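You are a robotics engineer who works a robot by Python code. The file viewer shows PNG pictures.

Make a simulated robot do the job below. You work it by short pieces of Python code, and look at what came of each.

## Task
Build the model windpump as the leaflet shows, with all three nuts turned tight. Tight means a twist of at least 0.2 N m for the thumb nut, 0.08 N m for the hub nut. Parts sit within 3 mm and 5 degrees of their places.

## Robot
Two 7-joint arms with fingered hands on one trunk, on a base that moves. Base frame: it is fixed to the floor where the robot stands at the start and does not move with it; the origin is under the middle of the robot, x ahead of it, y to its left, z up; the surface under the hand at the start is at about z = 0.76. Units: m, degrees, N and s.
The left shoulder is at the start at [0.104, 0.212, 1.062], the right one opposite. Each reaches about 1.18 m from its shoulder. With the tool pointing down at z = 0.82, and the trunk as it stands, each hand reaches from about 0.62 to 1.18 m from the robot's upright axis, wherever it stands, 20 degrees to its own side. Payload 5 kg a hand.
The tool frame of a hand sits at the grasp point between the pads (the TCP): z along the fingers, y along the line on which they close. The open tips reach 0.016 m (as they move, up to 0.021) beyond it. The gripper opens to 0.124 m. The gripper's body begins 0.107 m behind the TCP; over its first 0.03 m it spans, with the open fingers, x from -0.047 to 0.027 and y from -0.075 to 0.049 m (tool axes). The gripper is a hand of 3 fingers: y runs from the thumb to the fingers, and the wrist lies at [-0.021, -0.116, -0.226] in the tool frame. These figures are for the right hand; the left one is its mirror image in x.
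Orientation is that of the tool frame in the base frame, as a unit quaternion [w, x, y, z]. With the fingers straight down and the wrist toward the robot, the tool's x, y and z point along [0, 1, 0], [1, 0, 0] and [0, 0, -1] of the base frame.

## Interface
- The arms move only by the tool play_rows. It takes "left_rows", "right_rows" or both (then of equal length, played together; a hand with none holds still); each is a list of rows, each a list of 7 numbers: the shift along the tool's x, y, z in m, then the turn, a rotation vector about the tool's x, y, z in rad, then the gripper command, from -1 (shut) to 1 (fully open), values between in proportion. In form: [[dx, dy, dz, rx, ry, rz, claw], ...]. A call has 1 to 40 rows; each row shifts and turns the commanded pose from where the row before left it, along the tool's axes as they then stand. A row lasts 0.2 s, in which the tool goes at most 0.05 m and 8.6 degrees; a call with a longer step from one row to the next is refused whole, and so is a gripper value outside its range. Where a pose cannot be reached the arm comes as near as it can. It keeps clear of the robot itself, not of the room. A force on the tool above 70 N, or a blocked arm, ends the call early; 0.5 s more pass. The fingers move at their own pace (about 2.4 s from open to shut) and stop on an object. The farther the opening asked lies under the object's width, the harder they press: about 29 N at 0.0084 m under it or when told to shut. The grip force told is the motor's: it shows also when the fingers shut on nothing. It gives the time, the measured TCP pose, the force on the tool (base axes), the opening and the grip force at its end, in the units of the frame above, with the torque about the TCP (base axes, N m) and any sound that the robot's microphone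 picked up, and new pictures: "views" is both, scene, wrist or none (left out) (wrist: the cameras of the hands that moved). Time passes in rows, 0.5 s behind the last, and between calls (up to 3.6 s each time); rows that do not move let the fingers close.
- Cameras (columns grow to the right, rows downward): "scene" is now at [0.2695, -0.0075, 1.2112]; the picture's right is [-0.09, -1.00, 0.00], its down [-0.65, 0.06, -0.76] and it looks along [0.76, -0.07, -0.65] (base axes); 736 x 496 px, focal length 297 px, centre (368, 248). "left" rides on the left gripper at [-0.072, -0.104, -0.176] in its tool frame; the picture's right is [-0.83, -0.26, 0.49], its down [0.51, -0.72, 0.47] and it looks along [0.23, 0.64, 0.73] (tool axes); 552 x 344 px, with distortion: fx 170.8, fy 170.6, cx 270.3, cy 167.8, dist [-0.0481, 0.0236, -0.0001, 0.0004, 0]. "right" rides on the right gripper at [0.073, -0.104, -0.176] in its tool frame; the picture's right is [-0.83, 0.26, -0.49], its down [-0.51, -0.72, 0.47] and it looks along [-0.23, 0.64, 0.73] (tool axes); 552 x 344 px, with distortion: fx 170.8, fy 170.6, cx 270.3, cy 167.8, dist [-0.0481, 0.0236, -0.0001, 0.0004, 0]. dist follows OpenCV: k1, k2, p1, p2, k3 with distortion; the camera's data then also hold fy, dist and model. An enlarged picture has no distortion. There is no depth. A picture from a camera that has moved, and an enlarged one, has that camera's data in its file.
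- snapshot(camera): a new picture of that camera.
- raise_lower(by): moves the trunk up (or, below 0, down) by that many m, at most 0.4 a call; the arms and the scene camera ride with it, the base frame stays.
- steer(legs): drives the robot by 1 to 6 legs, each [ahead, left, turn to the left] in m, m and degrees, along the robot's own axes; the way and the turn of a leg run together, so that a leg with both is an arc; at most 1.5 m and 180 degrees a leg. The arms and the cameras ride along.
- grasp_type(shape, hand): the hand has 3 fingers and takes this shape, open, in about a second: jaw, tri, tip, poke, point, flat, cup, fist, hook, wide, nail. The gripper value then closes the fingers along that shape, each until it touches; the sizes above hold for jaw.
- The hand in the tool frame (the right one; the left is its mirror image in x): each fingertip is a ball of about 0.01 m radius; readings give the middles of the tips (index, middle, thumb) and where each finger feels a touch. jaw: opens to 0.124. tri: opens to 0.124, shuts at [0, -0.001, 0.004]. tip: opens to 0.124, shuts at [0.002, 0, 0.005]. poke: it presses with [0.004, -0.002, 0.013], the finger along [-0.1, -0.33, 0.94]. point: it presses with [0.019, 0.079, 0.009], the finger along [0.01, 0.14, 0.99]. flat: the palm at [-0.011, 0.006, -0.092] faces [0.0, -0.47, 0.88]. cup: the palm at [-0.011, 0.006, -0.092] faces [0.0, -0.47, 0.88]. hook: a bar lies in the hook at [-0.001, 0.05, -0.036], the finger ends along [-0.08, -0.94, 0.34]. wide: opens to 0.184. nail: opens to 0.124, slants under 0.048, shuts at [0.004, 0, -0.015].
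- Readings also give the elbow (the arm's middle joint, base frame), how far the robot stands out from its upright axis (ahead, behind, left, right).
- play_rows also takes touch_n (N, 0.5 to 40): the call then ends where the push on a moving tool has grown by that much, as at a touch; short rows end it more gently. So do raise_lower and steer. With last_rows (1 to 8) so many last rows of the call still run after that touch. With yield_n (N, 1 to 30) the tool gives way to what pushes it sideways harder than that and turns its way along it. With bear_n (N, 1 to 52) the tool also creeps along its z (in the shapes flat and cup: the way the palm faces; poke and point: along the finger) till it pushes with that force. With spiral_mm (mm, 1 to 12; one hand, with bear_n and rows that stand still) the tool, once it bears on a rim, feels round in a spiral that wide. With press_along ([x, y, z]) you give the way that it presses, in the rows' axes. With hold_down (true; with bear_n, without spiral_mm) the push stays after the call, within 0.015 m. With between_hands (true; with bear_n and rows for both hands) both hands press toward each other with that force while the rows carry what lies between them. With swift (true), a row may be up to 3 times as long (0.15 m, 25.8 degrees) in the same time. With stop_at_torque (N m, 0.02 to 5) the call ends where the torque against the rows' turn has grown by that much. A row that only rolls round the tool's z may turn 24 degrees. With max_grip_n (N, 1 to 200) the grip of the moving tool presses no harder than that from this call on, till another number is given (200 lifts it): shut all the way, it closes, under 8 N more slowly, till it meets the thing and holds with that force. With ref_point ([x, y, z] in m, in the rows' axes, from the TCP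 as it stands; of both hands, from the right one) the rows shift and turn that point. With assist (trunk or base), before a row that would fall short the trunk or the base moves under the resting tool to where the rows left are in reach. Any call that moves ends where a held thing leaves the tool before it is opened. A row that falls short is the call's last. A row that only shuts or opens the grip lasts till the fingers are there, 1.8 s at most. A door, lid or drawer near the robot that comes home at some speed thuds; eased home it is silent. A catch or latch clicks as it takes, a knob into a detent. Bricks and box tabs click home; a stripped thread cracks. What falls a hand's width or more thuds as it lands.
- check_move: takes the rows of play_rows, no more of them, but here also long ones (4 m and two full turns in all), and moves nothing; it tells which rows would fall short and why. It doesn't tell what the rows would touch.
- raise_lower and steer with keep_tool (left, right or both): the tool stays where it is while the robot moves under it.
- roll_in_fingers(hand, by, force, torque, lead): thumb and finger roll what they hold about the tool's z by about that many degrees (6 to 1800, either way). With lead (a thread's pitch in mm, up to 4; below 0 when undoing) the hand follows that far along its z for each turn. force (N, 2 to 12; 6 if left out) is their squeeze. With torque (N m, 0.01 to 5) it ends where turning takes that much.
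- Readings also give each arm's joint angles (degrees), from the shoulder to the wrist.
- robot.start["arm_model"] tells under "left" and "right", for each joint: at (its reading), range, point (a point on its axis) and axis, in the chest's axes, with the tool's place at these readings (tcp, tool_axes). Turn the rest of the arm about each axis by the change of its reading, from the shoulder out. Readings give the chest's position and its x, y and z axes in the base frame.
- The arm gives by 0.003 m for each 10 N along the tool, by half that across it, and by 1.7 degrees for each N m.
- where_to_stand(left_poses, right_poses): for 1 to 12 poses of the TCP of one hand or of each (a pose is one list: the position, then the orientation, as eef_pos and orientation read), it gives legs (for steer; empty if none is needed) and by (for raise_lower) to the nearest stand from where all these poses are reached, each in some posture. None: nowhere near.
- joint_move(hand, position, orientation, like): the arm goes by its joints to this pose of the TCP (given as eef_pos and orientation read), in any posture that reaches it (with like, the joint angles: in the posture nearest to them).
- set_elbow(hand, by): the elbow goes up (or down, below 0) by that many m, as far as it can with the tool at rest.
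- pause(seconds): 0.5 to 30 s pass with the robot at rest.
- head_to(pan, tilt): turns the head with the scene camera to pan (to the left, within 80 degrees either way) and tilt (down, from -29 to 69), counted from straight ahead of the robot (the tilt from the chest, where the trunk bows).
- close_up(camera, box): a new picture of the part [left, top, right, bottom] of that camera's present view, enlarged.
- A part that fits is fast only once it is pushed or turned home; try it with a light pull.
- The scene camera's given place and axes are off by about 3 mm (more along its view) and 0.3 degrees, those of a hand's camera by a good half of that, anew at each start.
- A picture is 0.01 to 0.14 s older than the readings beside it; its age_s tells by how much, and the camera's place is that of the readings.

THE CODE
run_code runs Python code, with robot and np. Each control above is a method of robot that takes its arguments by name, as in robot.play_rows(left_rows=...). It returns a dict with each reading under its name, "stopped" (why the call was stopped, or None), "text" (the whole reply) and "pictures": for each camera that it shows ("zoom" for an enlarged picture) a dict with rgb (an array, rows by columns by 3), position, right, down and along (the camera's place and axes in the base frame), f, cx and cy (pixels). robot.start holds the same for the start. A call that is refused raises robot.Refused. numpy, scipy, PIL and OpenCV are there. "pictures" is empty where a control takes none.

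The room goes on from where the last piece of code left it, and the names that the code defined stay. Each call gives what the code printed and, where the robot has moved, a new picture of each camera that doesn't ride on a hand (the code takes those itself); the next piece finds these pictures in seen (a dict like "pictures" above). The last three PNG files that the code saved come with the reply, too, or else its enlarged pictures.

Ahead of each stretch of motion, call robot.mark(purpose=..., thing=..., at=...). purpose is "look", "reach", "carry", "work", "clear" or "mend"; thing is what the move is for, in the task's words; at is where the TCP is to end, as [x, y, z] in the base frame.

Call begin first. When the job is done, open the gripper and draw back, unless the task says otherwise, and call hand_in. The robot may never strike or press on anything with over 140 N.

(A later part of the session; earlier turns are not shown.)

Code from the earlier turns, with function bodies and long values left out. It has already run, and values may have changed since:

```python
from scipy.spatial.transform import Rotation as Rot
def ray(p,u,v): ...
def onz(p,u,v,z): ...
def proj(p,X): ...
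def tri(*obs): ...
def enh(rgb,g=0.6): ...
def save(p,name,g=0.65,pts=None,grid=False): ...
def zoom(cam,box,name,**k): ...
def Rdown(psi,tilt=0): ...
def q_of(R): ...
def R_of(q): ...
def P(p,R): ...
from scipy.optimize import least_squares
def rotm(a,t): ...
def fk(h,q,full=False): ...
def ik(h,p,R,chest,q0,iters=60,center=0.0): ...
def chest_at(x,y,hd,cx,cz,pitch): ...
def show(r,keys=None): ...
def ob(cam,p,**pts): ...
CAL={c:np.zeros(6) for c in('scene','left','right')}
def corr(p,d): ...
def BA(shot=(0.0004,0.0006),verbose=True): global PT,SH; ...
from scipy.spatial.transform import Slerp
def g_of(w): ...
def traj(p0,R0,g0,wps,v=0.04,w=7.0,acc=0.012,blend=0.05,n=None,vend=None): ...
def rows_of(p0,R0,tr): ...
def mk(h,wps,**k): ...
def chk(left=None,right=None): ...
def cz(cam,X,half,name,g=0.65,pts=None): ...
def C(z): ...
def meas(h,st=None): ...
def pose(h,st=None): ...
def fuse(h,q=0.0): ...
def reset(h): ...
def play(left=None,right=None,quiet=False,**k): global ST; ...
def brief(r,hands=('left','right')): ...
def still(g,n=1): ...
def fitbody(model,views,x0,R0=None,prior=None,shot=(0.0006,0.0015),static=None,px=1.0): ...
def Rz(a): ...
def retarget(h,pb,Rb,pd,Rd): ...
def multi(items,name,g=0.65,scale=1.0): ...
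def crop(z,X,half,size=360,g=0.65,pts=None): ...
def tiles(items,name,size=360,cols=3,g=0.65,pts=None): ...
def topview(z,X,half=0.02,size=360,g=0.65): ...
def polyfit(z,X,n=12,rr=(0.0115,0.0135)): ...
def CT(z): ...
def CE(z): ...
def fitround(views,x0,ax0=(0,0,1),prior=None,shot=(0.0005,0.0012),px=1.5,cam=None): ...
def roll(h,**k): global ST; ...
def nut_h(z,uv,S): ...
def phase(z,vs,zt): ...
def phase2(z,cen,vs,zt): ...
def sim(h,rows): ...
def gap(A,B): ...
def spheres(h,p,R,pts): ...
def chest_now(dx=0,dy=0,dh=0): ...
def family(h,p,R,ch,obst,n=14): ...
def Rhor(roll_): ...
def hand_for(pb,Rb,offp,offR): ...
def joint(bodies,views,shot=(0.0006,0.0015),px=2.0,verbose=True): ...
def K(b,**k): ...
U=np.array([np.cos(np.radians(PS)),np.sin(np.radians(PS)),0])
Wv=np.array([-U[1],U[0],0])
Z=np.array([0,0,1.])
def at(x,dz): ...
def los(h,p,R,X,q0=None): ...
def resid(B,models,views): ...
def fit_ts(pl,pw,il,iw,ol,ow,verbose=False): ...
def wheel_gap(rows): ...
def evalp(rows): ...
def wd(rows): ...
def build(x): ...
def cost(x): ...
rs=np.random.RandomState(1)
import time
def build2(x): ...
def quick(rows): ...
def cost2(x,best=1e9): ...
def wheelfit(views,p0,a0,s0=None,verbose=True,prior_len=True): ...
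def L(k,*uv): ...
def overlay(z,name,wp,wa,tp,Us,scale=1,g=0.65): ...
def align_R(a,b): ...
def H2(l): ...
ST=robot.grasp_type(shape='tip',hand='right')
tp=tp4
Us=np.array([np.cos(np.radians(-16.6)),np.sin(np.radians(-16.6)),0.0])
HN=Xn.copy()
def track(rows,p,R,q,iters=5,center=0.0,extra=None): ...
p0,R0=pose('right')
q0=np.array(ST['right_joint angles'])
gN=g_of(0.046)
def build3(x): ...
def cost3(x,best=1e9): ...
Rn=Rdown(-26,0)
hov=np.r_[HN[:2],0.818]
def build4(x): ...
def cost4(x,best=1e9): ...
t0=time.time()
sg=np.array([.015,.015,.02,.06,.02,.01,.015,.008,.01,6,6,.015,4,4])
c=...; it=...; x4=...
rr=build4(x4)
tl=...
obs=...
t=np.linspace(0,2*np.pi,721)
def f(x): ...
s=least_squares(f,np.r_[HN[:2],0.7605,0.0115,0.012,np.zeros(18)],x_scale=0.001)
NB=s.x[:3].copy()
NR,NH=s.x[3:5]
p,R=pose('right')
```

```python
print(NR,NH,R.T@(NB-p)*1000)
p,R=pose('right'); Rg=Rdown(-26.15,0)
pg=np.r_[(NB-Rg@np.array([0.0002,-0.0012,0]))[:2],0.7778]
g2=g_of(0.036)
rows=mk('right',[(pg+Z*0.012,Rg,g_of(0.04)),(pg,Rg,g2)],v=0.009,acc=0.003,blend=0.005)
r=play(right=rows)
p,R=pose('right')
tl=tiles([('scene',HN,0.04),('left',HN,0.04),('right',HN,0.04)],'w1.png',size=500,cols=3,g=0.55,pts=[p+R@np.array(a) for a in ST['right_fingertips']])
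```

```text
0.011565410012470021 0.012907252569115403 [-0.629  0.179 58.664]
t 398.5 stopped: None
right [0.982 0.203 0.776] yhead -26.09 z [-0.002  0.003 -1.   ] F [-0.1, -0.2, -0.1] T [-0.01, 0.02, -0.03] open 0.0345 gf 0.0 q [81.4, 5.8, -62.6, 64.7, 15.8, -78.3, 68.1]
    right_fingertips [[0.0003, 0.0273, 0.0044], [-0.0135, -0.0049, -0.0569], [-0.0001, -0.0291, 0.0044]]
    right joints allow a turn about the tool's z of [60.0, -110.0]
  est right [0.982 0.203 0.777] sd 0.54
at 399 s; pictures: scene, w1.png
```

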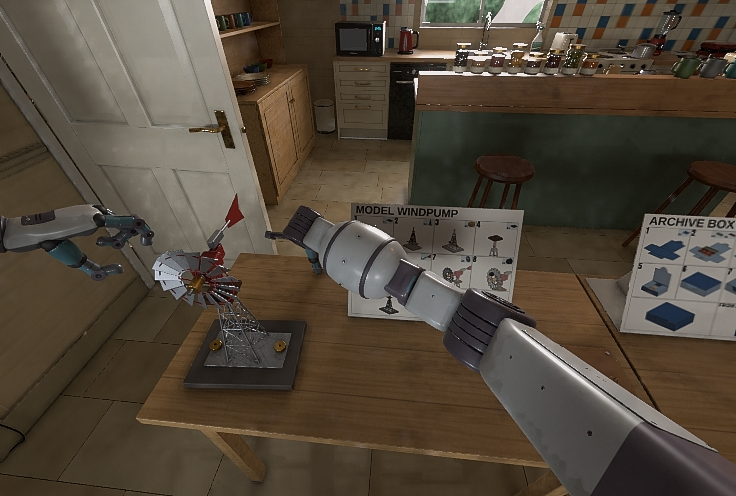

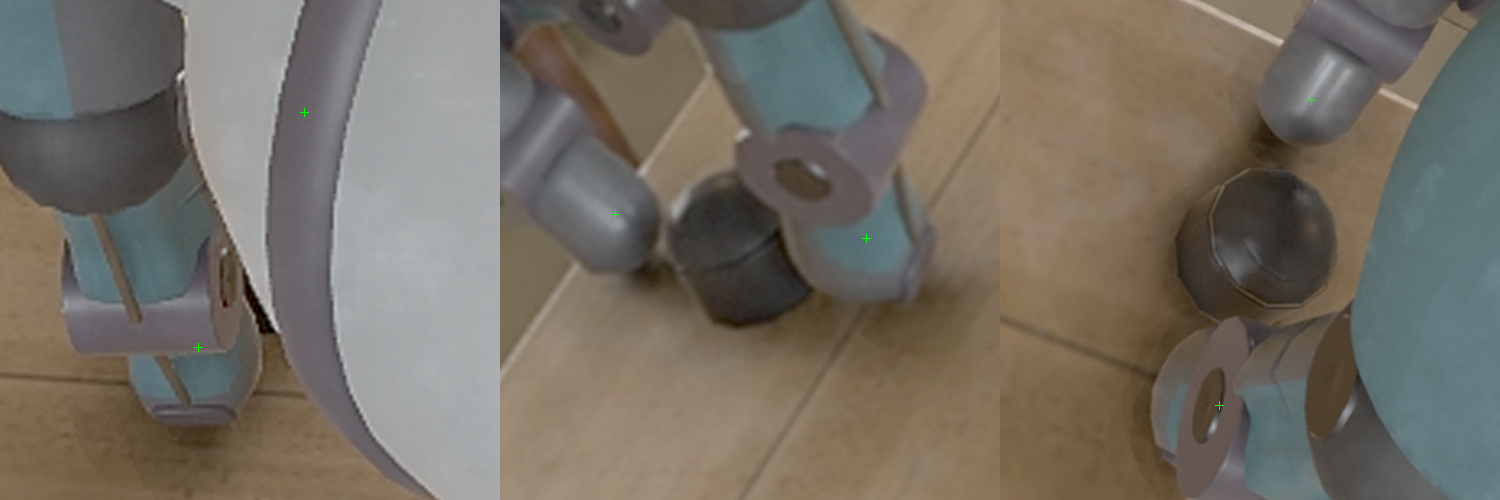

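```python
r=play(right=[[0,0,0,0,0,0,-1]]+still(-1,1),max_grip_n=8)
p,R=pose('right')
tl=tiles([('left',HN,0.03),('right',HN,0.03)],'w1.png',size=600,cols=2,g=0.55,pts=[p+R@np.array(a) for a in ST['right_touch'] if a is not None and len(a)==3])
```

```text
t 400.2 stopped: None
right [0.981 0.203 0.776] yhead -26.09 z [-0.004  0.002 -1.   ] F [-0.1, 0.6, 1.0] T [-0.02, -0.03, -0.03] open 0.0186 gf 7.9 q [81.4, 5.8, -62.6, 64.7, 15.8, -78.3, 68.1]
    right_mean force [0.26, -0.12, 1.11]
    right_fingertips [[0.0018, 0.0186, 0.0052], [-0.0132, -0.0053, -0.0648], [-0.0002, -0.0211, 0.0049]]
    right_touch [[0.0008, 0.011, 0.0048], None, [0.0015, -0.0136, 0.0037]]
    right joints allow a turn about the tool's z of [60.0, -110.0]
  est right [0.982 0.203 0.777] sd 0.47
at 400 s; pictures: scene, w1.png
```

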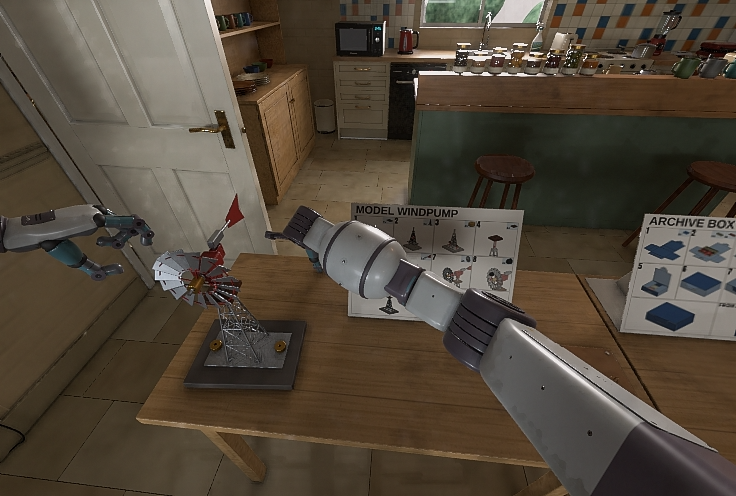

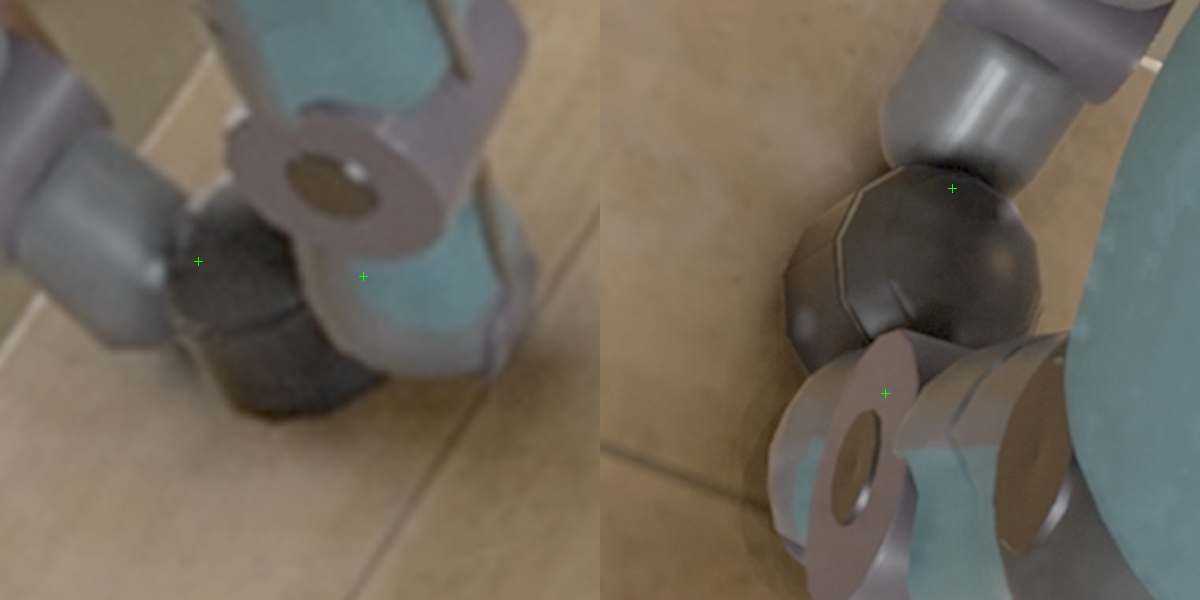

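```python
p,R=pose('right'); NUTp=R.T@(np.r_[NB[:2],0.7605]-p); print('nut face in tool',NUTp.round(4))
robot.mark(purpose='carry',thing='hub nut',at=[float(a) for a in tp-Us*0.012])
r=play(right=mk('right',[(p+Z*0.04,R,-1)],v=0.009,acc=0.003),max_grip_n=10)
p,R=pose('right')
tl=tiles([('left',p+R@[0,0,0.008],0.03),('right',p+R@[0,0,0.008],0.03)],'w1.png',size=600,cols=2,g=0.55,pts=[p+R@(NUTp+[NR*np.cos(a),NR*np.sin(a),-h]) for a in np.linspace(0,6.28,13) for h in(0,NH)])
```

```text
nut face in tool [ 0.001 -0.     0.016]
t 402.1 stopped: None
right [0.982 0.203 0.817] yhead -26.24 z [-0.001 -0.006 -1.   ] F [0.7, 0.5, -1.0] T [0.03, 0.03, -0.02] open 0.0174 gf 9.3 q [83.3, 6.3, -62.1, 67.1, 17.1, -81.8, 67.3]
    right_fingertips [[0.0035, 0.0184, 0.0053], [-0.0122, -0.0025, -0.0711], [-0.0001, -0.0204, 0.0038]]
    right_touch [[0.0016, 0.0106, 0.0053], None, [0.001, -0.0128, 0.004]]
    right joints allow a turn about the tool's z of [60.0, -110.0]
  est right [0.982 0.203 0.817] sd 0.45
at 402 s; pictures: scene, w1.png
```

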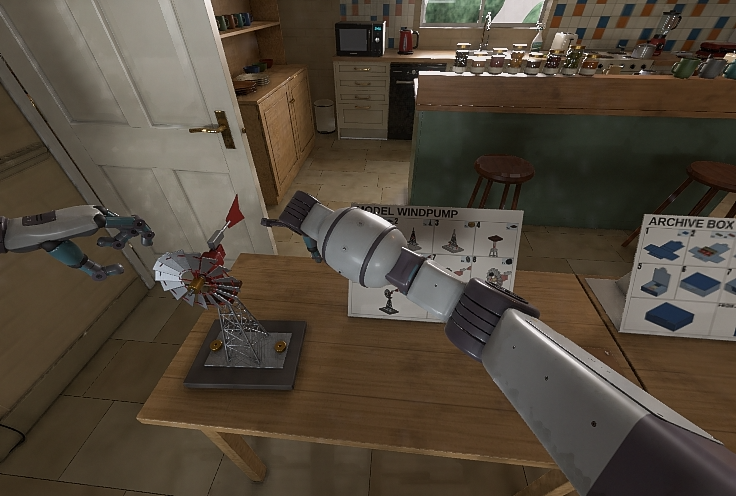

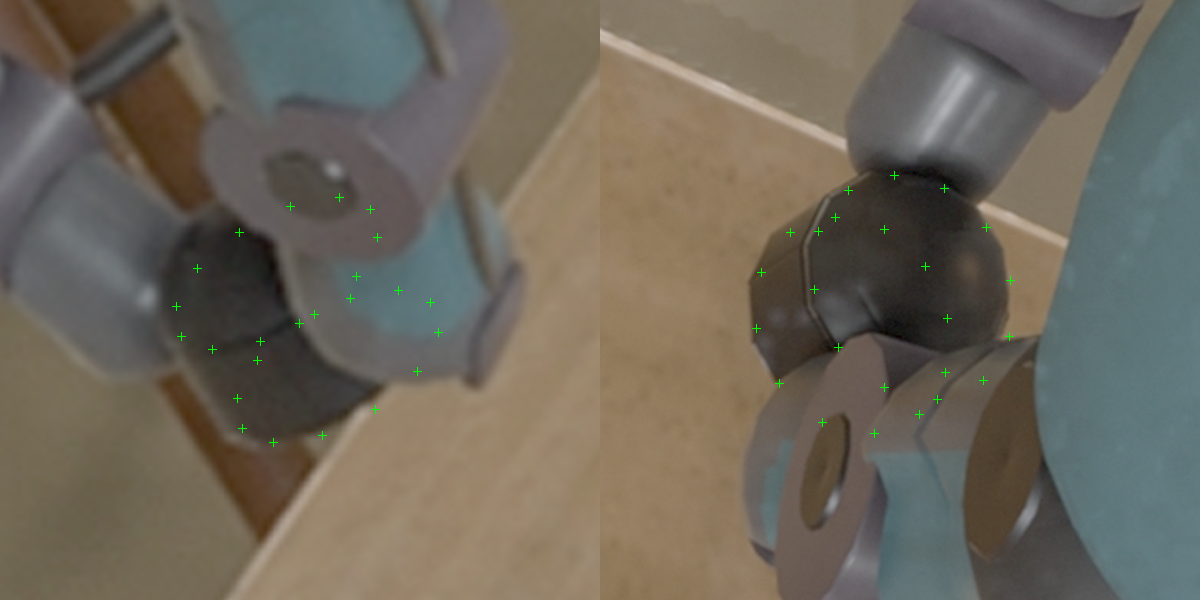

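```python
NUTp=np.array([0.0016,-0.0008,0.0162])
Rh=align_R(R0[:,2],Us)@R0
en=tp-Us*0.018-Rh@NUTp
p1,R1=pose('right'); q1=np.array(ST['right_joint angles']); x=x4
Ra=Slerp([0,1],Rot.from_matrix([Rh,Rdown(x[9],x[10])]))(x[3]).as_matrix()
rr=mk('right',[((x[11],x[7],x[8]),Rdown(x[12],x[13]),-1),((x[4],x[5],x[6]),Rdown(x[9],x[10]),-1),((0.585,0.30,1.005),Ra,-1),(en-Us*0.022-Wv*0.02-Z*0.006,Rh,-1),(en,Rh,-1)],v=0.035,w=6.5,acc=0.009,blend=0.05)
print(len(rr),en); o=track(rr,p1,R1,q1,14,0.05); print(o); chk(right=rr)
```

```text
26 [0.627 0.441 1.061]
[[  0.     29.928   1.281   0.055   0.057   0.8    83.087   6.928 -62.587  68.381  17.017 -81.328  67.641]
 [  0.     31.207   2.689   0.054   0.055   0.789  82.548   8.207 -63.556  71.07   16.207 -80.29   67.779]
 [  0.     33.141   4.038   0.054   0.056   0.772  81.641  10.141 -64.882  75.108  14.584 -78.472  67.835]
 [  0.     35.644   4.995   0.055   0.066   0.749  80.437  12.644 -66.53   80.102  11.988 -75.667  67.778]
 [  0.     38.179   4.713   0.054   0.079   0.727  79.21   15.179 -68.172  84.815   8.827 -72.284  67.635]
 [  0.     40.644   4.245   0.052   0.071   0.705  77.997  17.644 -69.666  89.06    5.325 -68.646  67.462]
 [  0.     43.589   4.947   0.052   0.063   0.679  76.597  20.589 -70.969  94.007   1.472 -65.355  67.374]
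 [  0.     44.218   8.544   0.057   0.06    0.646  73.549  23.082 -71.535  99.782  -7.071 -65.025  71.015]
 [  0.     38.255   8.922   0.061   0.075   0.611  70.145  25.802 -72.036 105.745 -15.994 -65.087  74.256]
 [  0.     33.18    9.27    0.059   0.099   0.58   66.619  28.194 -72.554 110.82  -25.264 -64.989  77.205]
 [  0.     29.115   8.93    0.067   0.119   0.554  63.565  29.744 -73.345 114.885 -34.194 -65.473  78.964]
 [  0.     25.616   6.297   0.087   0.104   0.531  62.266  29.817 -75.225 118.384 -40.49  -68.901  75.212]
 [  0.     22.677   6.099   0.115   0.08    0.512  61.178  29.351 -77.206 121.323 -46.589 -71.918  70.681]
 [  0.     20.13    6.086   0.145   0.066   0.494  60.091  28.754 -79.251 123.87  -52.676 -74.278  65.697]
 [  0.     17.914   6.053   0.177   0.062   0.479  58.974  28.091 -81.315 126.086 -58.729 -75.927  60.363]
 [  0.     15.977   5.961   0.209   0.055   0.466  57.827  27.405 -83.364 128.023 -64.69  -76.849  54.771]
 [  0.     14.263   5.795   0.242   0.063   0.454  56.664  26.732 -85.381 129.737 -70.485 -77.06   49.009]
 [  0.     13.289   5.749   0.272   0.069   0.447  55.721  25.676 -87.192 130.711 -75.763 -76.488  43.26 ]
 [  0.     13.476   5.07    0.29    0.064   0.448  55.053  23.307 -87.962 130.524 -78.843 -75.474  38.19 ]
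 [  0.     14.736   4.029   0.292   0.055   0.457  54.491  19.466 -87.553 129.264 -79.505 -74.5    34.161]
 [  0.     17.074   4.316   0.292   0.046   0.474  54.337  15.151 -86.986 126.926 -79.794 -73.298  30.721]
 [  0.     19.397   3.805   0.295   0.043   0.49   54.236  11.346 -86.513 124.603 -80.097 -72.125  27.922]
 [  0.     21.392   2.626   0.296   0.032   0.503  54.246   8.72  -85.865 122.608 -80.209 -70.912  26.264]
 [  0.     22.904   1.513   0.296   0.019   0.514  54.333   7.339 -84.502 121.096 -79.48  -69.723  26.178]
 [  0.     23.857   1.05    0.297   0.011   0.52   54.269   6.634 -83.452 120.143 -79.095 -68.725  26.257]
 [  0.     24.133   0.692   0.299   0.008   0.522  53.866   6.383 -82.856 119.867 -79.167 -68.033  26.196]]
every row is in reach
right fingertips at the last pose, as now bent (base frame): [[0.636, 0.453, 1.072], [0.556, 0.451, 1.066], [0.627, 0.427, 1.046]]
at 402 s; pictures: scene
```

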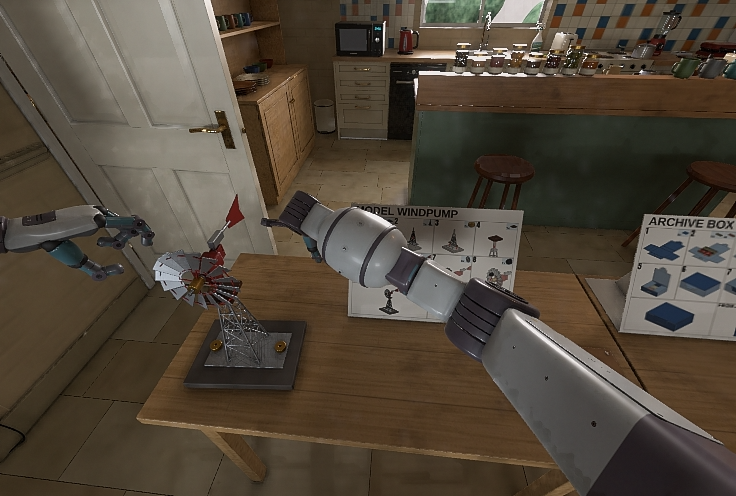

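```python
r=play(right=rr)
p,R=pose('right'); nf=p+R@NUTp
tl=tiles([('scene',(nf+tp)/2-Us*0.004,0.034),('left',(nf+tp)/2-Us*0.004,0.034),('right',(nf+tp)/2,0.04)],'w1.png',size=620,cols=3,g=0.5)
```

```text
t 407.9 stopped: None
right [0.627 0.441 1.062] yhead 73.25 z [ 0.958 -0.287 -0.001] F [-0.3, 0.9, 0.1] T [-0.04, 0.01, -0.02] open 0.0173 gf 10.1 q [67.1, 6.8, -93.0, 119.9, -72.8, -81.7, 29.4]
    right_fingertips [[0.0035, 0.0184, 0.0053], [-0.0122, -0.0025, -0.0711], [0.0005, -0.0207, 0.0035]]
    right_touch [[0.0012, 0.0109, 0.0042], None, [0.0025, -0.0128, 0.0043]]
    right joints allow a turn about the tool's z of [130.0, -170.0]
  est right [0.627 0.441 1.061] sd 0.68
at 408 s; pictures: scene, w1.png
```

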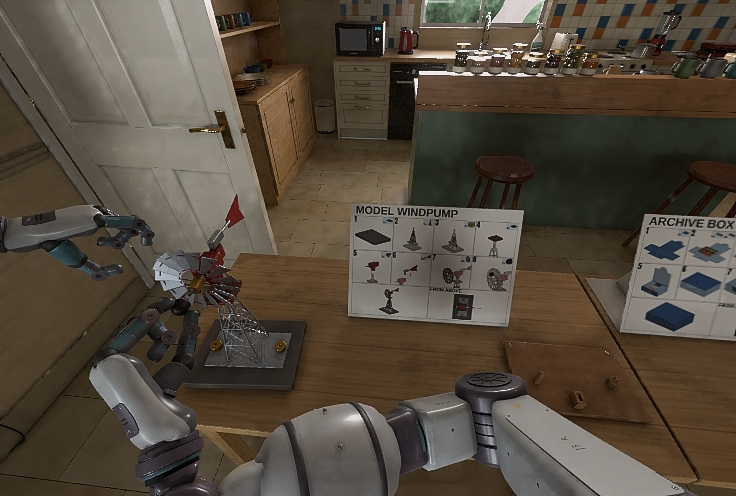

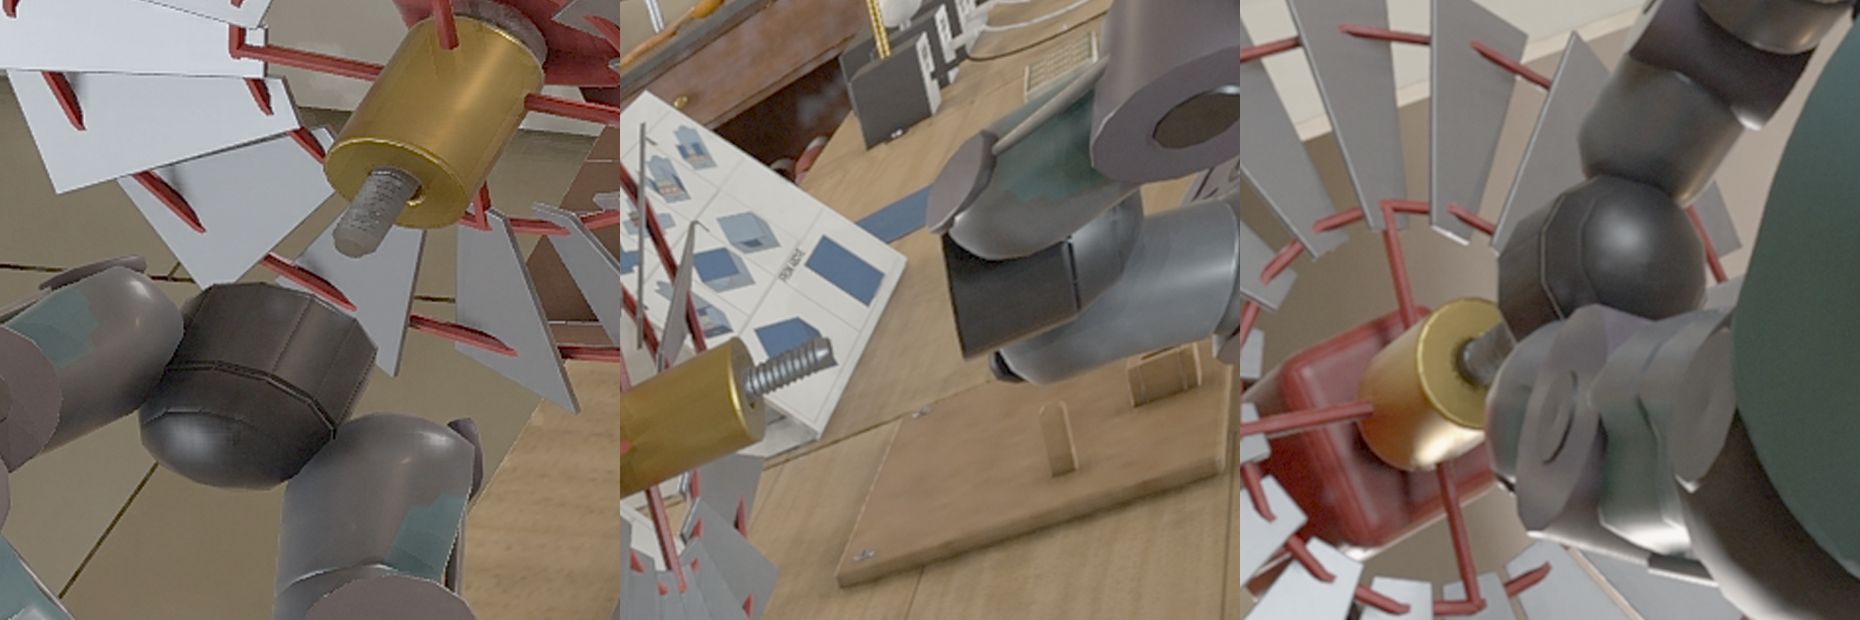

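```python
def nutfit(views,p0,a0,tp0,Us0,apr=0.08):
    a0=a0/np.linalg.norm(a0); t=np.linspace(0,2*np.pi,721); cams=sorted({z['cam'] for z,o in views}); NP=16
    def un(x):
        a=Rot.from_rotvec(x[3]*Z+x[4]*Wv).as_matrix()@a0; Us=Rot.from_rotvec(x[8]*Z+x[9]*Wv).as_matrix()@Us0; p=p0+x[:3]; tp=tp0+x[5:8]
        hc=tp+Us*(0.0119+x[12])+Z*(-0.0006+x[13])+Wv*x[14]
        return p,a,tp,Us,dict(nf=(p,a,NR+x[10]),nt=(p-a*(NH+x[11]),a,NR+x[10]),f=(hc,Us,0.0094+x[15]),b=(hc+Us*0.0225,Us,0.0094+x[15]))
    def f(x):
        p,a,tp,Us,D=un(x); er=[]
        for z,o in views:
            j=cams.index(z['cam']); c=corr(z,CAL[z['cam']]+x[NP+6*j:NP+6*j+6]); px=z.get('px',2.0)
            for k,uv in o:
                uv=np.array(uv,float)
                if k=='tip': er+=list((proj(c,tp)-uv)/px)
                elif k=='sh':
                    q=proj(c,np.array([tp,tp+Us*0.03])); d=q[1]-q[0]; er.append(np.array([d[1],-d[0]])@(uv-q[0])/np.linalg.norm(d)/px)
                elif k in('sil','ns'):
                    c0,ax,r_=D['f' if k=='sil' else 'nf']; o_,d_=ray(c,*uv); n_=np.cross(d_,ax); n_/=np.linalg.norm(n_); er.append((abs(n_@(o_-c0))-r_)/np.linalg.norm(o_-c0)*c['f']/px)
                else:
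                    c0,ax,r_=D[k]; b1=np.cross(ax,Z); b1/=np.linalg.norm(b1); b2=np.cross(ax,b1)
                    q=proj(c,c0+r_*(np.outer(np.cos(t),b1)+np.outer(np.sin(t),b2))); kk=np.argmin(((q[:-1]-uv)**2).sum(1))
                    d=q[kk+1]-q[kk]; er.append(np.array([d[1],-d[0]])@(uv-q[kk])/np.linalg.norm(d)/px)
        f.n=len(er)
        for j in range(len(cams)):
            d=x[NP+6*j:NP+6*j+6]; er+=list(d[:3]/0.0006)+list(d[3:]/0.0015)
        er+=list(x[:NP]/np.array([.005,.005,.005,apr,apr,.002,.002,.002,.02,.01,.0002,.0004,.0004,.0002,.0002,.0002]))
        return np.array(er)
    s=least_squares(f,np.zeros(NP+6*len(cams)),x_scale=0.001,loss='soft_l1',f_scale=2)
    p,a,tp,Us,D=un(s.x); cov=np.linalg.pinv(s.jac.T@s.jac); sd=np.sqrt(np.diag(cov)); A=np.zeros((3,len(s.x))); A[:,:3]=np.eye(3); A[:,5:8]=-np.eye(3)
    W_=np.cross(Z,Us); F=np.stack([Us,W_/np.linalg.norm(W_),Z]); hp=lambda a:(np.degrees(np.arctan2(a[1],a[0])).round(1),np.degrees(np.arcsin(a[2])).round(1))
    print('rms',np.sqrt((s.fun[:f.n]**2).mean()).round(2),s.fun[:f.n].round(1))
    print('nut',(p*1000).round(1),hp(a),'sd',np.degrees(sd[3:5]),' tip',(tp*1000).round(1),hp(Us),'sd',np.degrees(sd[8:10]))
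    print('face-tip (U,W,Z) mm',F@(p-tp)*1000,'rel sd',np.sqrt(np.diag(F@A@cov@A.T@F.T))*1000,'dims',s.x[10:16]*1000)
    return p,a,tp,Us
for q,px_ in zip(tl,(2.5,2.0,2.5)): q['px']=px_
V=[(tl[0],L('nf',(215,284),(262,283),(313,295),(357,318),(378,352))+L('nt',(165,366),(200,364),(245,369),(290,390),(322,417),(335,437))+L('ns',(362,385),(345,418))+L('tip',(349,243))+L('sh',(392,180))+L('f',(325,168),(350,142),(400,137),(445,162),(470,200),(450,227),(415,227))+L('b',(440,14),(490,25),(530,50),(544,80))+L('sil',(375,82),(500,150))),
 (tl[1],L('nf',(945,240),(952,295),(963,357))+L('nt',(1070,240),(1078,290),(1081,313))+L('ns',(1000,344),(1060,322))+L('tip',(831,350))+L('sh',(760,381))+L('f',(736,338),(762,438),(729,380))+L('sil',(650,379),(650,485),(720,458))),
 (tl[2],L('nt',(1540,255),(1546,218),(1570,192),(1545,290),(1562,318),(1703,265),(1700,300))+L('nf',(1498,270),(1503,310),(1512,240),(1515,340))+L('f',(1424,345),(1440,310),(1470,297),(1430,390),(1455,418),(1480,425))+L('sh',(1472,362),(1500,342))+L('b',(1360,395),(1375,445),(1420,471)))]
n1,a1,t1,U1=nutfit(V,nf,R[:,2],tp,Us); print('in tool',R.T@(n1-p)*1000,R.T@a1)
```

```text
rms 0.83 [ 0.3 -0.4 -0.   0.8  0.2  0.7 -0.   0.7 -0.3 -0.8  0.9 -0.8 -0.5  0.2  0.1  0.   0.7 -2.3  0.9  0.2  1.   2.   0.8  0.8 -0.4 -0.1 -0.2  0.2 -0.9 -0.4 -0.5  0.7 -0.3  0.7  1.  -0.9 -0.6  0.1 -0.6
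  0.  -0.  -0.5  3.3 -0.4 -0.4  0.3  0.3  0.7 -0.8  0.9  0.2 -0.2 -1.   0.4 -0.6 -0.8  0.1 -1.7 -0.7 -0.3 -0.7 -0.2 -0.8 -0.8 -0.9 -0.2  0.1  1.4]
nut [ 644.1  436.6 1060.8] (np.float64(-15.6), np.float64(2.7)) sd [0.723 0.614]  tip [ 659.8  431.7 1059.9] (np.float64(-17.9), np.float64(-0.3)) sd [0.607 0.42 ]
face-tip (U,W,Z) mm [-16.383  -0.201   0.96 ] rel sd [0.232 0.284 0.282] dims [-0.113  0.023 -0.189  0.081 -0.274 -0.09 ]
in tool [ 1.165  0.3   17.83 ] [-0.018  0.047  0.999]
at 408 s; pictures: none, as the robot has not moved
```

```python
Us=np.array([np.cos(np.radians(-17.2)),np.sin(np.radians(-17.2)),0.0]); tp=t1
p,R=pose('right'); NUTp=R.T@(n1-p); NUTa=R.T@a1
amid=0.65*a1+0.35*R[:,2]; amid/=np.linalg.norm(amid); D=align_R(amid,Us); Rn=D@R
pe=tp-Us*0.003-Rn@NUTp
r=play(right=mk('right',[(pe,Rn)],v=0.005,acc=0.0025))
p,R=pose('right'); nf=p+R@NUTp
tl=tiles([('scene',tp-Us*0.001,0.028),('left',tp-Us*0.001,0.028),('right',tp,0.034)],'w1.png',size=620,cols=3,g=0.5)
```

```text
t 409.5 stopped: None
right [0.641 0.438 1.06 ] yhead 70.12 z [ 0.951 -0.307 -0.031] F [0.3, 0.0, 0.0] T [0.01, 0.06, -0.03] open 0.0173 gf 10.2 q [67.2, 6.4, -91.6, 119.4, -70.8, -82.2, 29.2]
    right_fingertips [[0.0035, 0.0184, 0.0053], [-0.0122, -0.0025, -0.0711], [0.0005, -0.0207, 0.0035]]
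    right_touch [[0.0008, 0.0112, 0.0035], None, [0.0017, -0.0116, 0.0049]]
    right joints allow a turn about the tool's z of [120.0, -170.0]
  est right [0.64  0.437 1.06 ] sd 0.53
at 409 s; pictures: scene, w1.png
```

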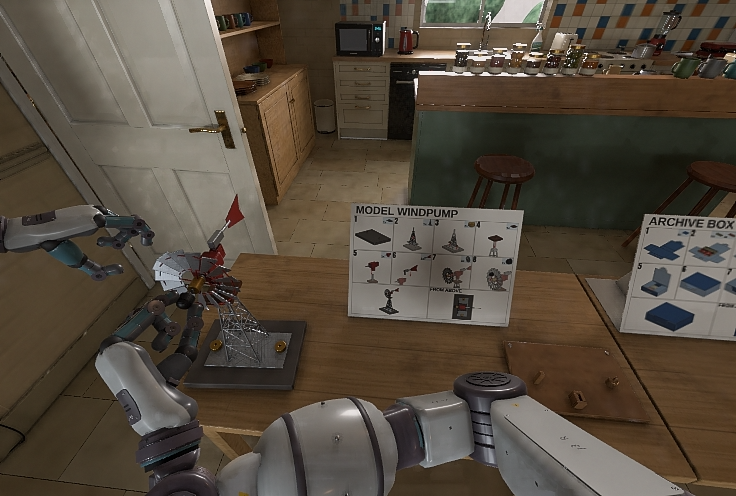

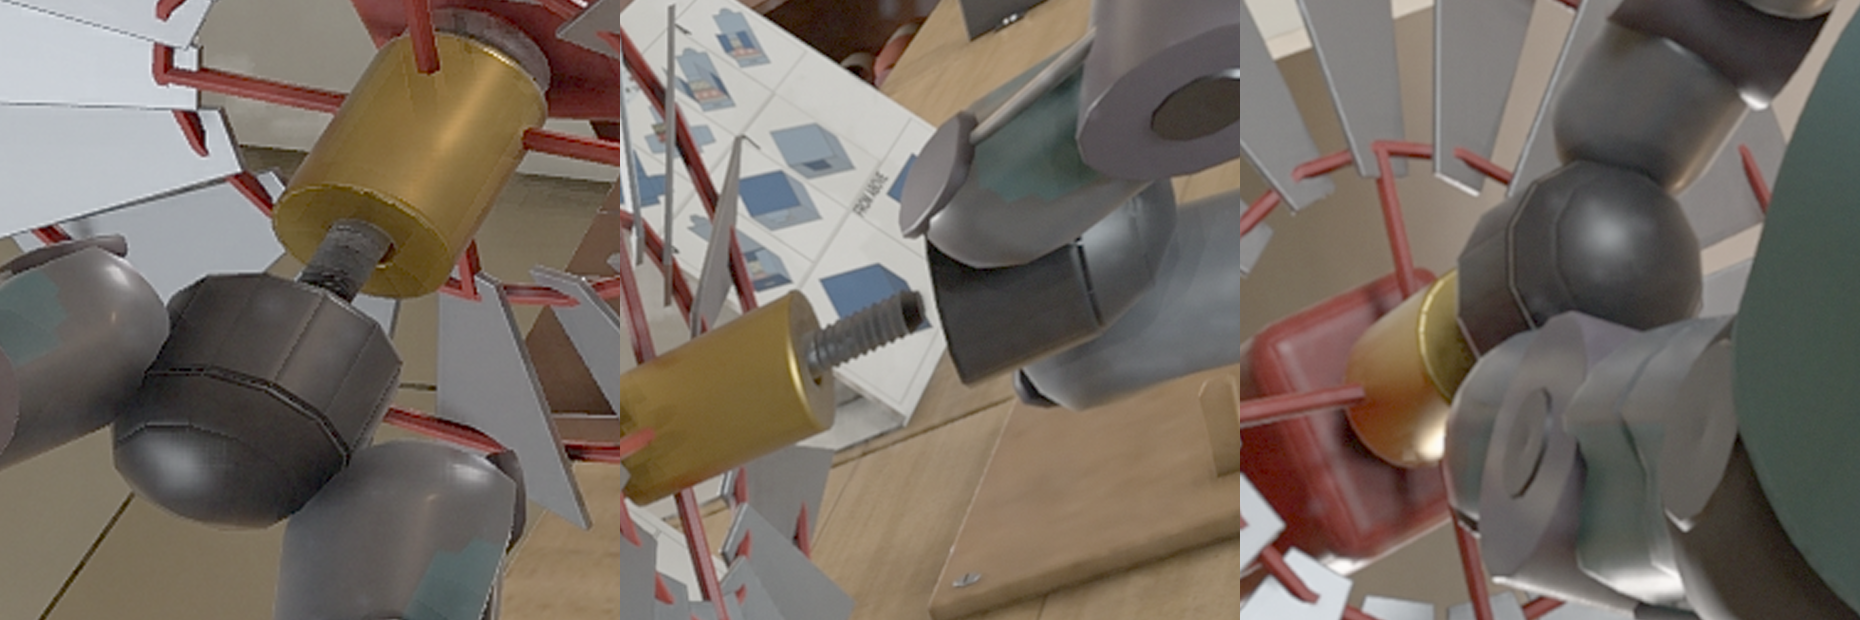

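```python
for q,px_ in zip(tl,(2.8,2.3,2.8)): q['px']=px_
V=[(tl[0],L('nf',(207,275),(262,273),(325,287),(377,317),(402,362),(172,298))+L('nt',(148,373),(190,371),(242,378),(295,402),(332,436),(347,460))+L('ns',(385,400),(362,437))+L('sh',(324,288),(360,230))+L('f',(273,218),(300,188),(355,183),(415,210),(450,260),(425,295),(385,297),(290,255))+L('b',(420,30),(480,42),(525,72),(546,108))+L('sil',(335,115),(490,190))),
 (tl[1],L('nf',(927,245),(937,305),(948,355),(966,384))+L('nt',(1080,241),(1089,285),(1099,325))+L('ns',(1010,368),(1070,341))+L('tip',(917,307))+L('sh',(825,351),(870,329))+L('f',(798,289),(831,425),(788,335),(815,420))+L('sil',(650,360),(730,321),(700,477),(790,443))),
 (tl[2],L('nt',(1508,245),(1516,205),(1545,173),(1516,290),(1535,320),(1702,265),(1698,305))+L('nf',(1457,275),(1461,322),(1478,228),(1478,355))+L('f',(1420,325),(1430,290),(1455,268),(1425,365),(1448,400))+L('b',(1347,385),(1362,435),(1415,468)))]
n2,a2,t2,U2=nutfit(V,nf,R@NUTa,tp,Us,apr=0.02); print('in tool',R.T@(n2-p)*1000,R.T@a2)
```

```text
rms 0.9 [-0.1 -0.2  0.8  1.5  1.1 -0.4 -0.1 -0.7 -0.2 -0.7 -1.5  0.2  0.2 -0.5  0.2  0.8 -0.4 -1.2  0.8  0.3 -0.5  0.8  0.5  0.9  0.9  0.7  0.1  0.1 -0.2 -3.  -0.7 -0.8 -0.2  0.4 -2.9 -2.   0.6 -0.  -0.9
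  0.2  0.2  0.8  0.1  0.4  0.1 -0.  -0.2 -0.5 -0.3 -1.4 -0.4  0.2  1.3  0.9 -1.  -2.7  0.8 -0.2  0.4  0.8 -1.   0.5 -0.1  0.3 -0.2  0.2  0.3 -0.1  0.6  1.1]
nut [ 656.6  433.6 1059.7] (np.float64(-14.7), np.float64(1.7)) sd [0.698 0.513]  tip [ 659.2  432.  1059.6] (np.float64(-17.5), np.float64(-0.0)) sd [0.552 0.379]
face-tip (U,W,Z) mm [-3.009  0.669  0.085] rel sd [0.231 0.299 0.233] dims [-0.044  0.002 -0.074 -0.004 -0.124  0.021]
in tool [ 1.301  0.782 16.87 ] [0.001 0.082 0.997]
at 409 s; pictures: none, as the robot has not moved
```

```python
p,R=pose('right'); NUTp=R.T@(n2-p); NUTa=R.T@a2; tp=t2; pn0=p.copy()
ds=np.cumsum([0.001]*2+[0.0005]*21)
tr=[(p-Wv*0.0007*min(1,(i+1)/2)+Us*d,R,-1) for i,d in enumerate(ds)]
r=play(right=rows_of(p,R,tr),touch_n=2.0)
p,R=pose('right'); print('moved',np.stack([U,Wv,Z])@(p-pn0)*1000)
tl=tiles([('scene',tp+Us*0.002,0.028),('left',tp+Us*0.002,0.028),('right',tp,0.034)],'w1.png',size=620,cols=3,g=0.5)
```

```text
t 414.9 stopped: stopped in row 23 (right hand): the force on the tool changed by as much as was asked; the commanded pose now lies on the row's line, as far along as the tool got
  > stopped in row 23 (right hand): the force on the tool changed by as much as was asked; the commanded pose now lies on the row's line, as far along as the tool got
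right [0.65  0.433 1.06 ] yhead 70.24 z [ 0.952 -0.306 -0.03 ] F [-0.8, -0.3, 0.7] T [0.02, 0.02, -0.03] open 0.0173 gf 10.0 q [67.4, 7.0, -90.8, 118.9, -70.3, -81.2, 29.9]
    right_fingertips [[0.0035, 0.0184, 0.0053], [-0.0122, -0.0025, -0.0711], [0.0005, -0.0197, 0.0039]]
    right_touch [[0.0012, 0.0114, 0.0045], None, [0.0019, -0.0126, 0.0038]]
    right joints allow a turn about the tool's z of [130.0, -170.0]
  est right [0.65  0.433 1.06 ] sd 0.8
moved [10.43  -1.055  0.001]
at 415 s; pictures: scene, w1.png
```

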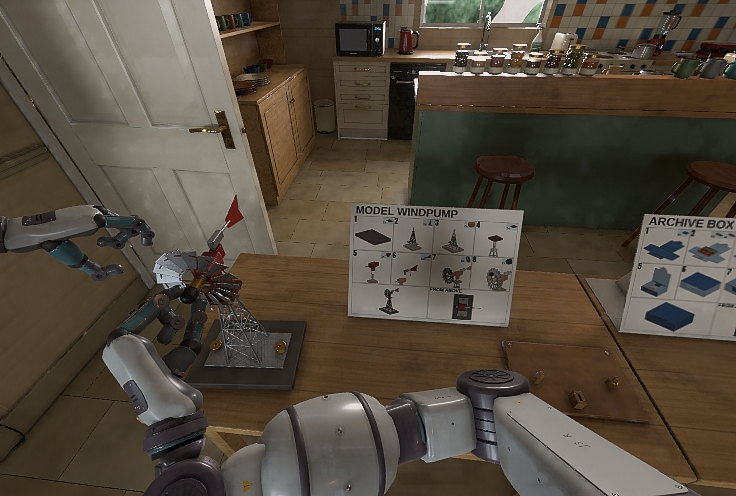

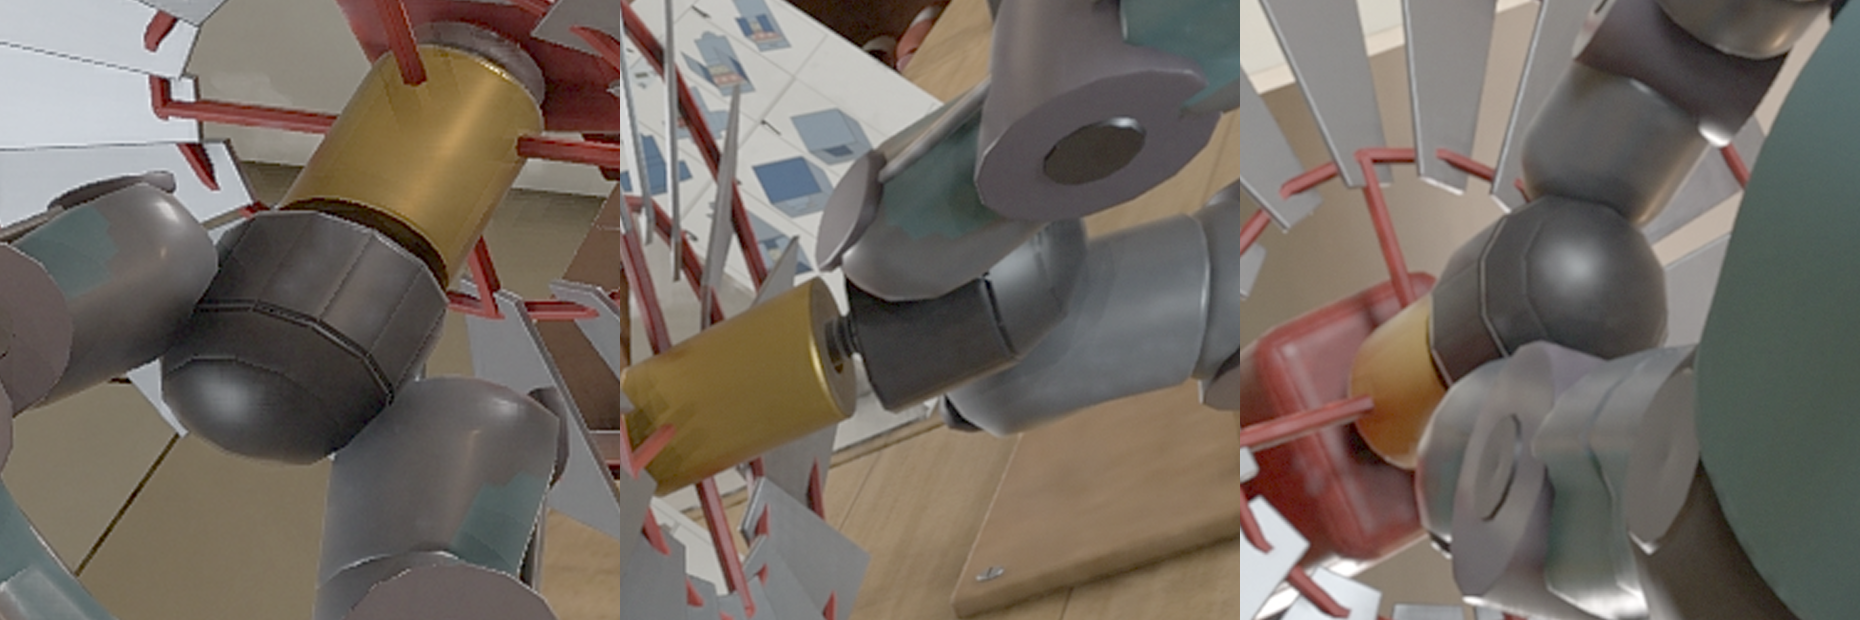

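```python
p,R=pose('right'); axp=p+R@NUTp
def screw(p,R,axp,angs,lead=0.001,push=0.0,g=-1):
    tr=[]
    for i,a in enumerate(angs):
        Q=Rot.from_rotvec(Us*np.radians(a)).as_matrix(); tr.append((axp+Q@(p-axp)+Us*(lead*a/360+push*min(1,(i+1)/2)),Q@R,g))
    return rows_of(p,R,tr)
rr=screw(p,R,axp,np.cumsum([3,6]+[8]*9+[6,3]),push=0.0003)
o=track(rr,p,R,np.array(ST['right_joint angles']),14,0.05); print(o[[0,4,8,12]]); chk(right=rr)
if o[:,0].max()<0.001:
    robot.mark(purpose='work',thing='hub nut',at=[float(a) for a in p+Us*0.004])
    r=play(right=rr+still(-1,2),stop_at_torque=0.15)
    tl=tiles([('scene',tp+Us*0.004,0.028),('left',tp+Us*0.004,0.028),('right',tp,0.034)],'w1.png',size=620,cols=3,g=0.5)
```

```text
[[   0.      25.901    2.689    0.245   -0.016    0.534   65.58     6.844  -89.616  118.099  -72.915  -80.205   32.589]
 [   0.      24.907    7.774    0.291   -0.016    0.589   56.398    1.907  -84.202  109.425  -92.13   -84.054   62.111]
 [   0.      16.653    7.26     0.35    -0.015    0.642   48.699   -6.347  -77.572  100.453 -103.547  -93.234   91.819]
 [   0.       8.96     2.823    0.364   -0.015    0.672   42.525  -14.04   -71.249   95.224 -107.232  -99.047  114.362]]
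every row is in reach
right fingertips at the last pose, as now bent (base frame): [[0.653, 0.421, 1.072], [0.581, 0.447, 1.048], [0.659, 0.448, 1.046]]
t 417.9 stopped: None
right [0.65  0.434 1.058] yhead -104.85 z [ 0.965 -0.261 -0.006] F [-3.1, 1.2, -0.1] T [-0.06, -0.01, -0.03] open 0.0168 gf 9.5 q [55.1, -11.0, -81.1, 95.3, -96.6, -112.3, 111.9]
    right_mean force [-2.59, 0.44, 1.41]
    right_fingertips [[0.0035, 0.0184, 0.0053], [-0.0122, -0.0025, -0.0711], [0.0005, -0.0197, 0.0039]]
    right_touch [[0.001, 0.0108, 0.0031], None, [0.0024, -0.0123, 0.0038]]
    right joints allow a turn about the tool's z of [50.0, -260.0]
  est right [0.65  0.434 1.058] sd 0.57
at 418 s; pictures: scene, w1.png
```

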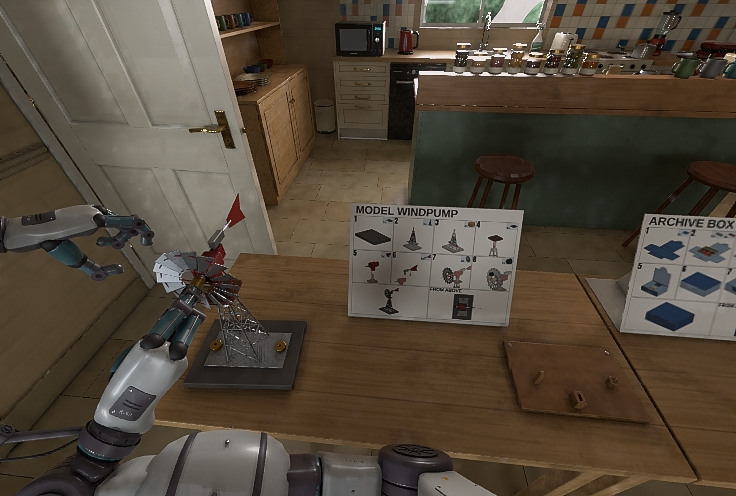

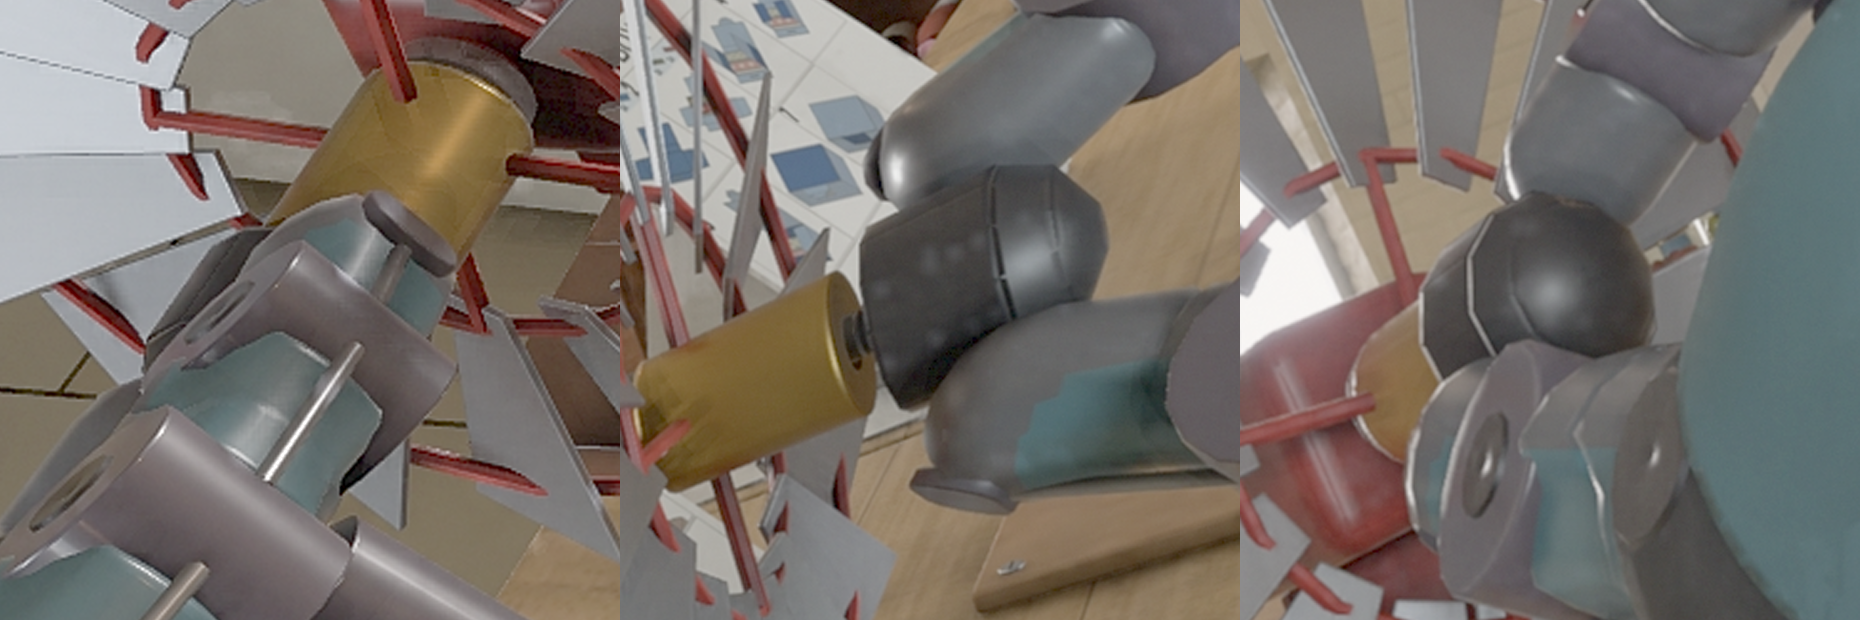

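```python
r=roll('right',by=360,force=5,lead=1.0); print(r['text'][-500:])
tl=tiles([('scene',tp+Us*0.004,0.028),('left',tp+Us*0.004,0.028),('right',tp,0.034)],'w1.png',size=620,cols=3,g=0.5)
```

```text
t 436.5 stopped: None
  > fingers rolled: 359.0
  > strokes: 9
right [0.653 0.432 1.058] yhead -104.83 z [ 0.964 -0.266 -0.013] F [1.0, -0.4, 0.9] T [-0.02, 0.01, 0.0] open 0.02 gf 0.0 q [55.1, -11.1, -80.9, 95.3, -96.4, -112.2, 111.6]
    right_fingertips [[0.0064, 0.0216, 0.0066], [-0.0109, -0.0031, -0.0623], [-0.0058, -0.0233, 0.0041]]
16, 0.0066], [-0.0109, -0.0031, -0.0623], [-0.0058, -0.0233, 0.0041]]
right_joint angles: [55.1, -11.1, -80.9, 95.3, -96.4, -112.2, 111.6]
right_elbow: [0.3673, 0.1457, 0.8551]
trunk travel left (down, up): [-0.451, 0.113]
robot x, y, heading: [0.0834, 0.2771, -9.8]
stands out: [0.738, 0.26, 0.766, 0.289]
chest position: [0.1308, 0.2713, 1.2663]
chest axes: [[0.8882, -0.1526, -0.4334], [0.1693, 0.9856, 0.0], [0.4272, -0.0734, 0.9012]]
head pan, tilt: [-5.1, 40.6]
fingers rolled: 359.0
strokes: 9
at 437 s; pictures: scene, w1.png
```

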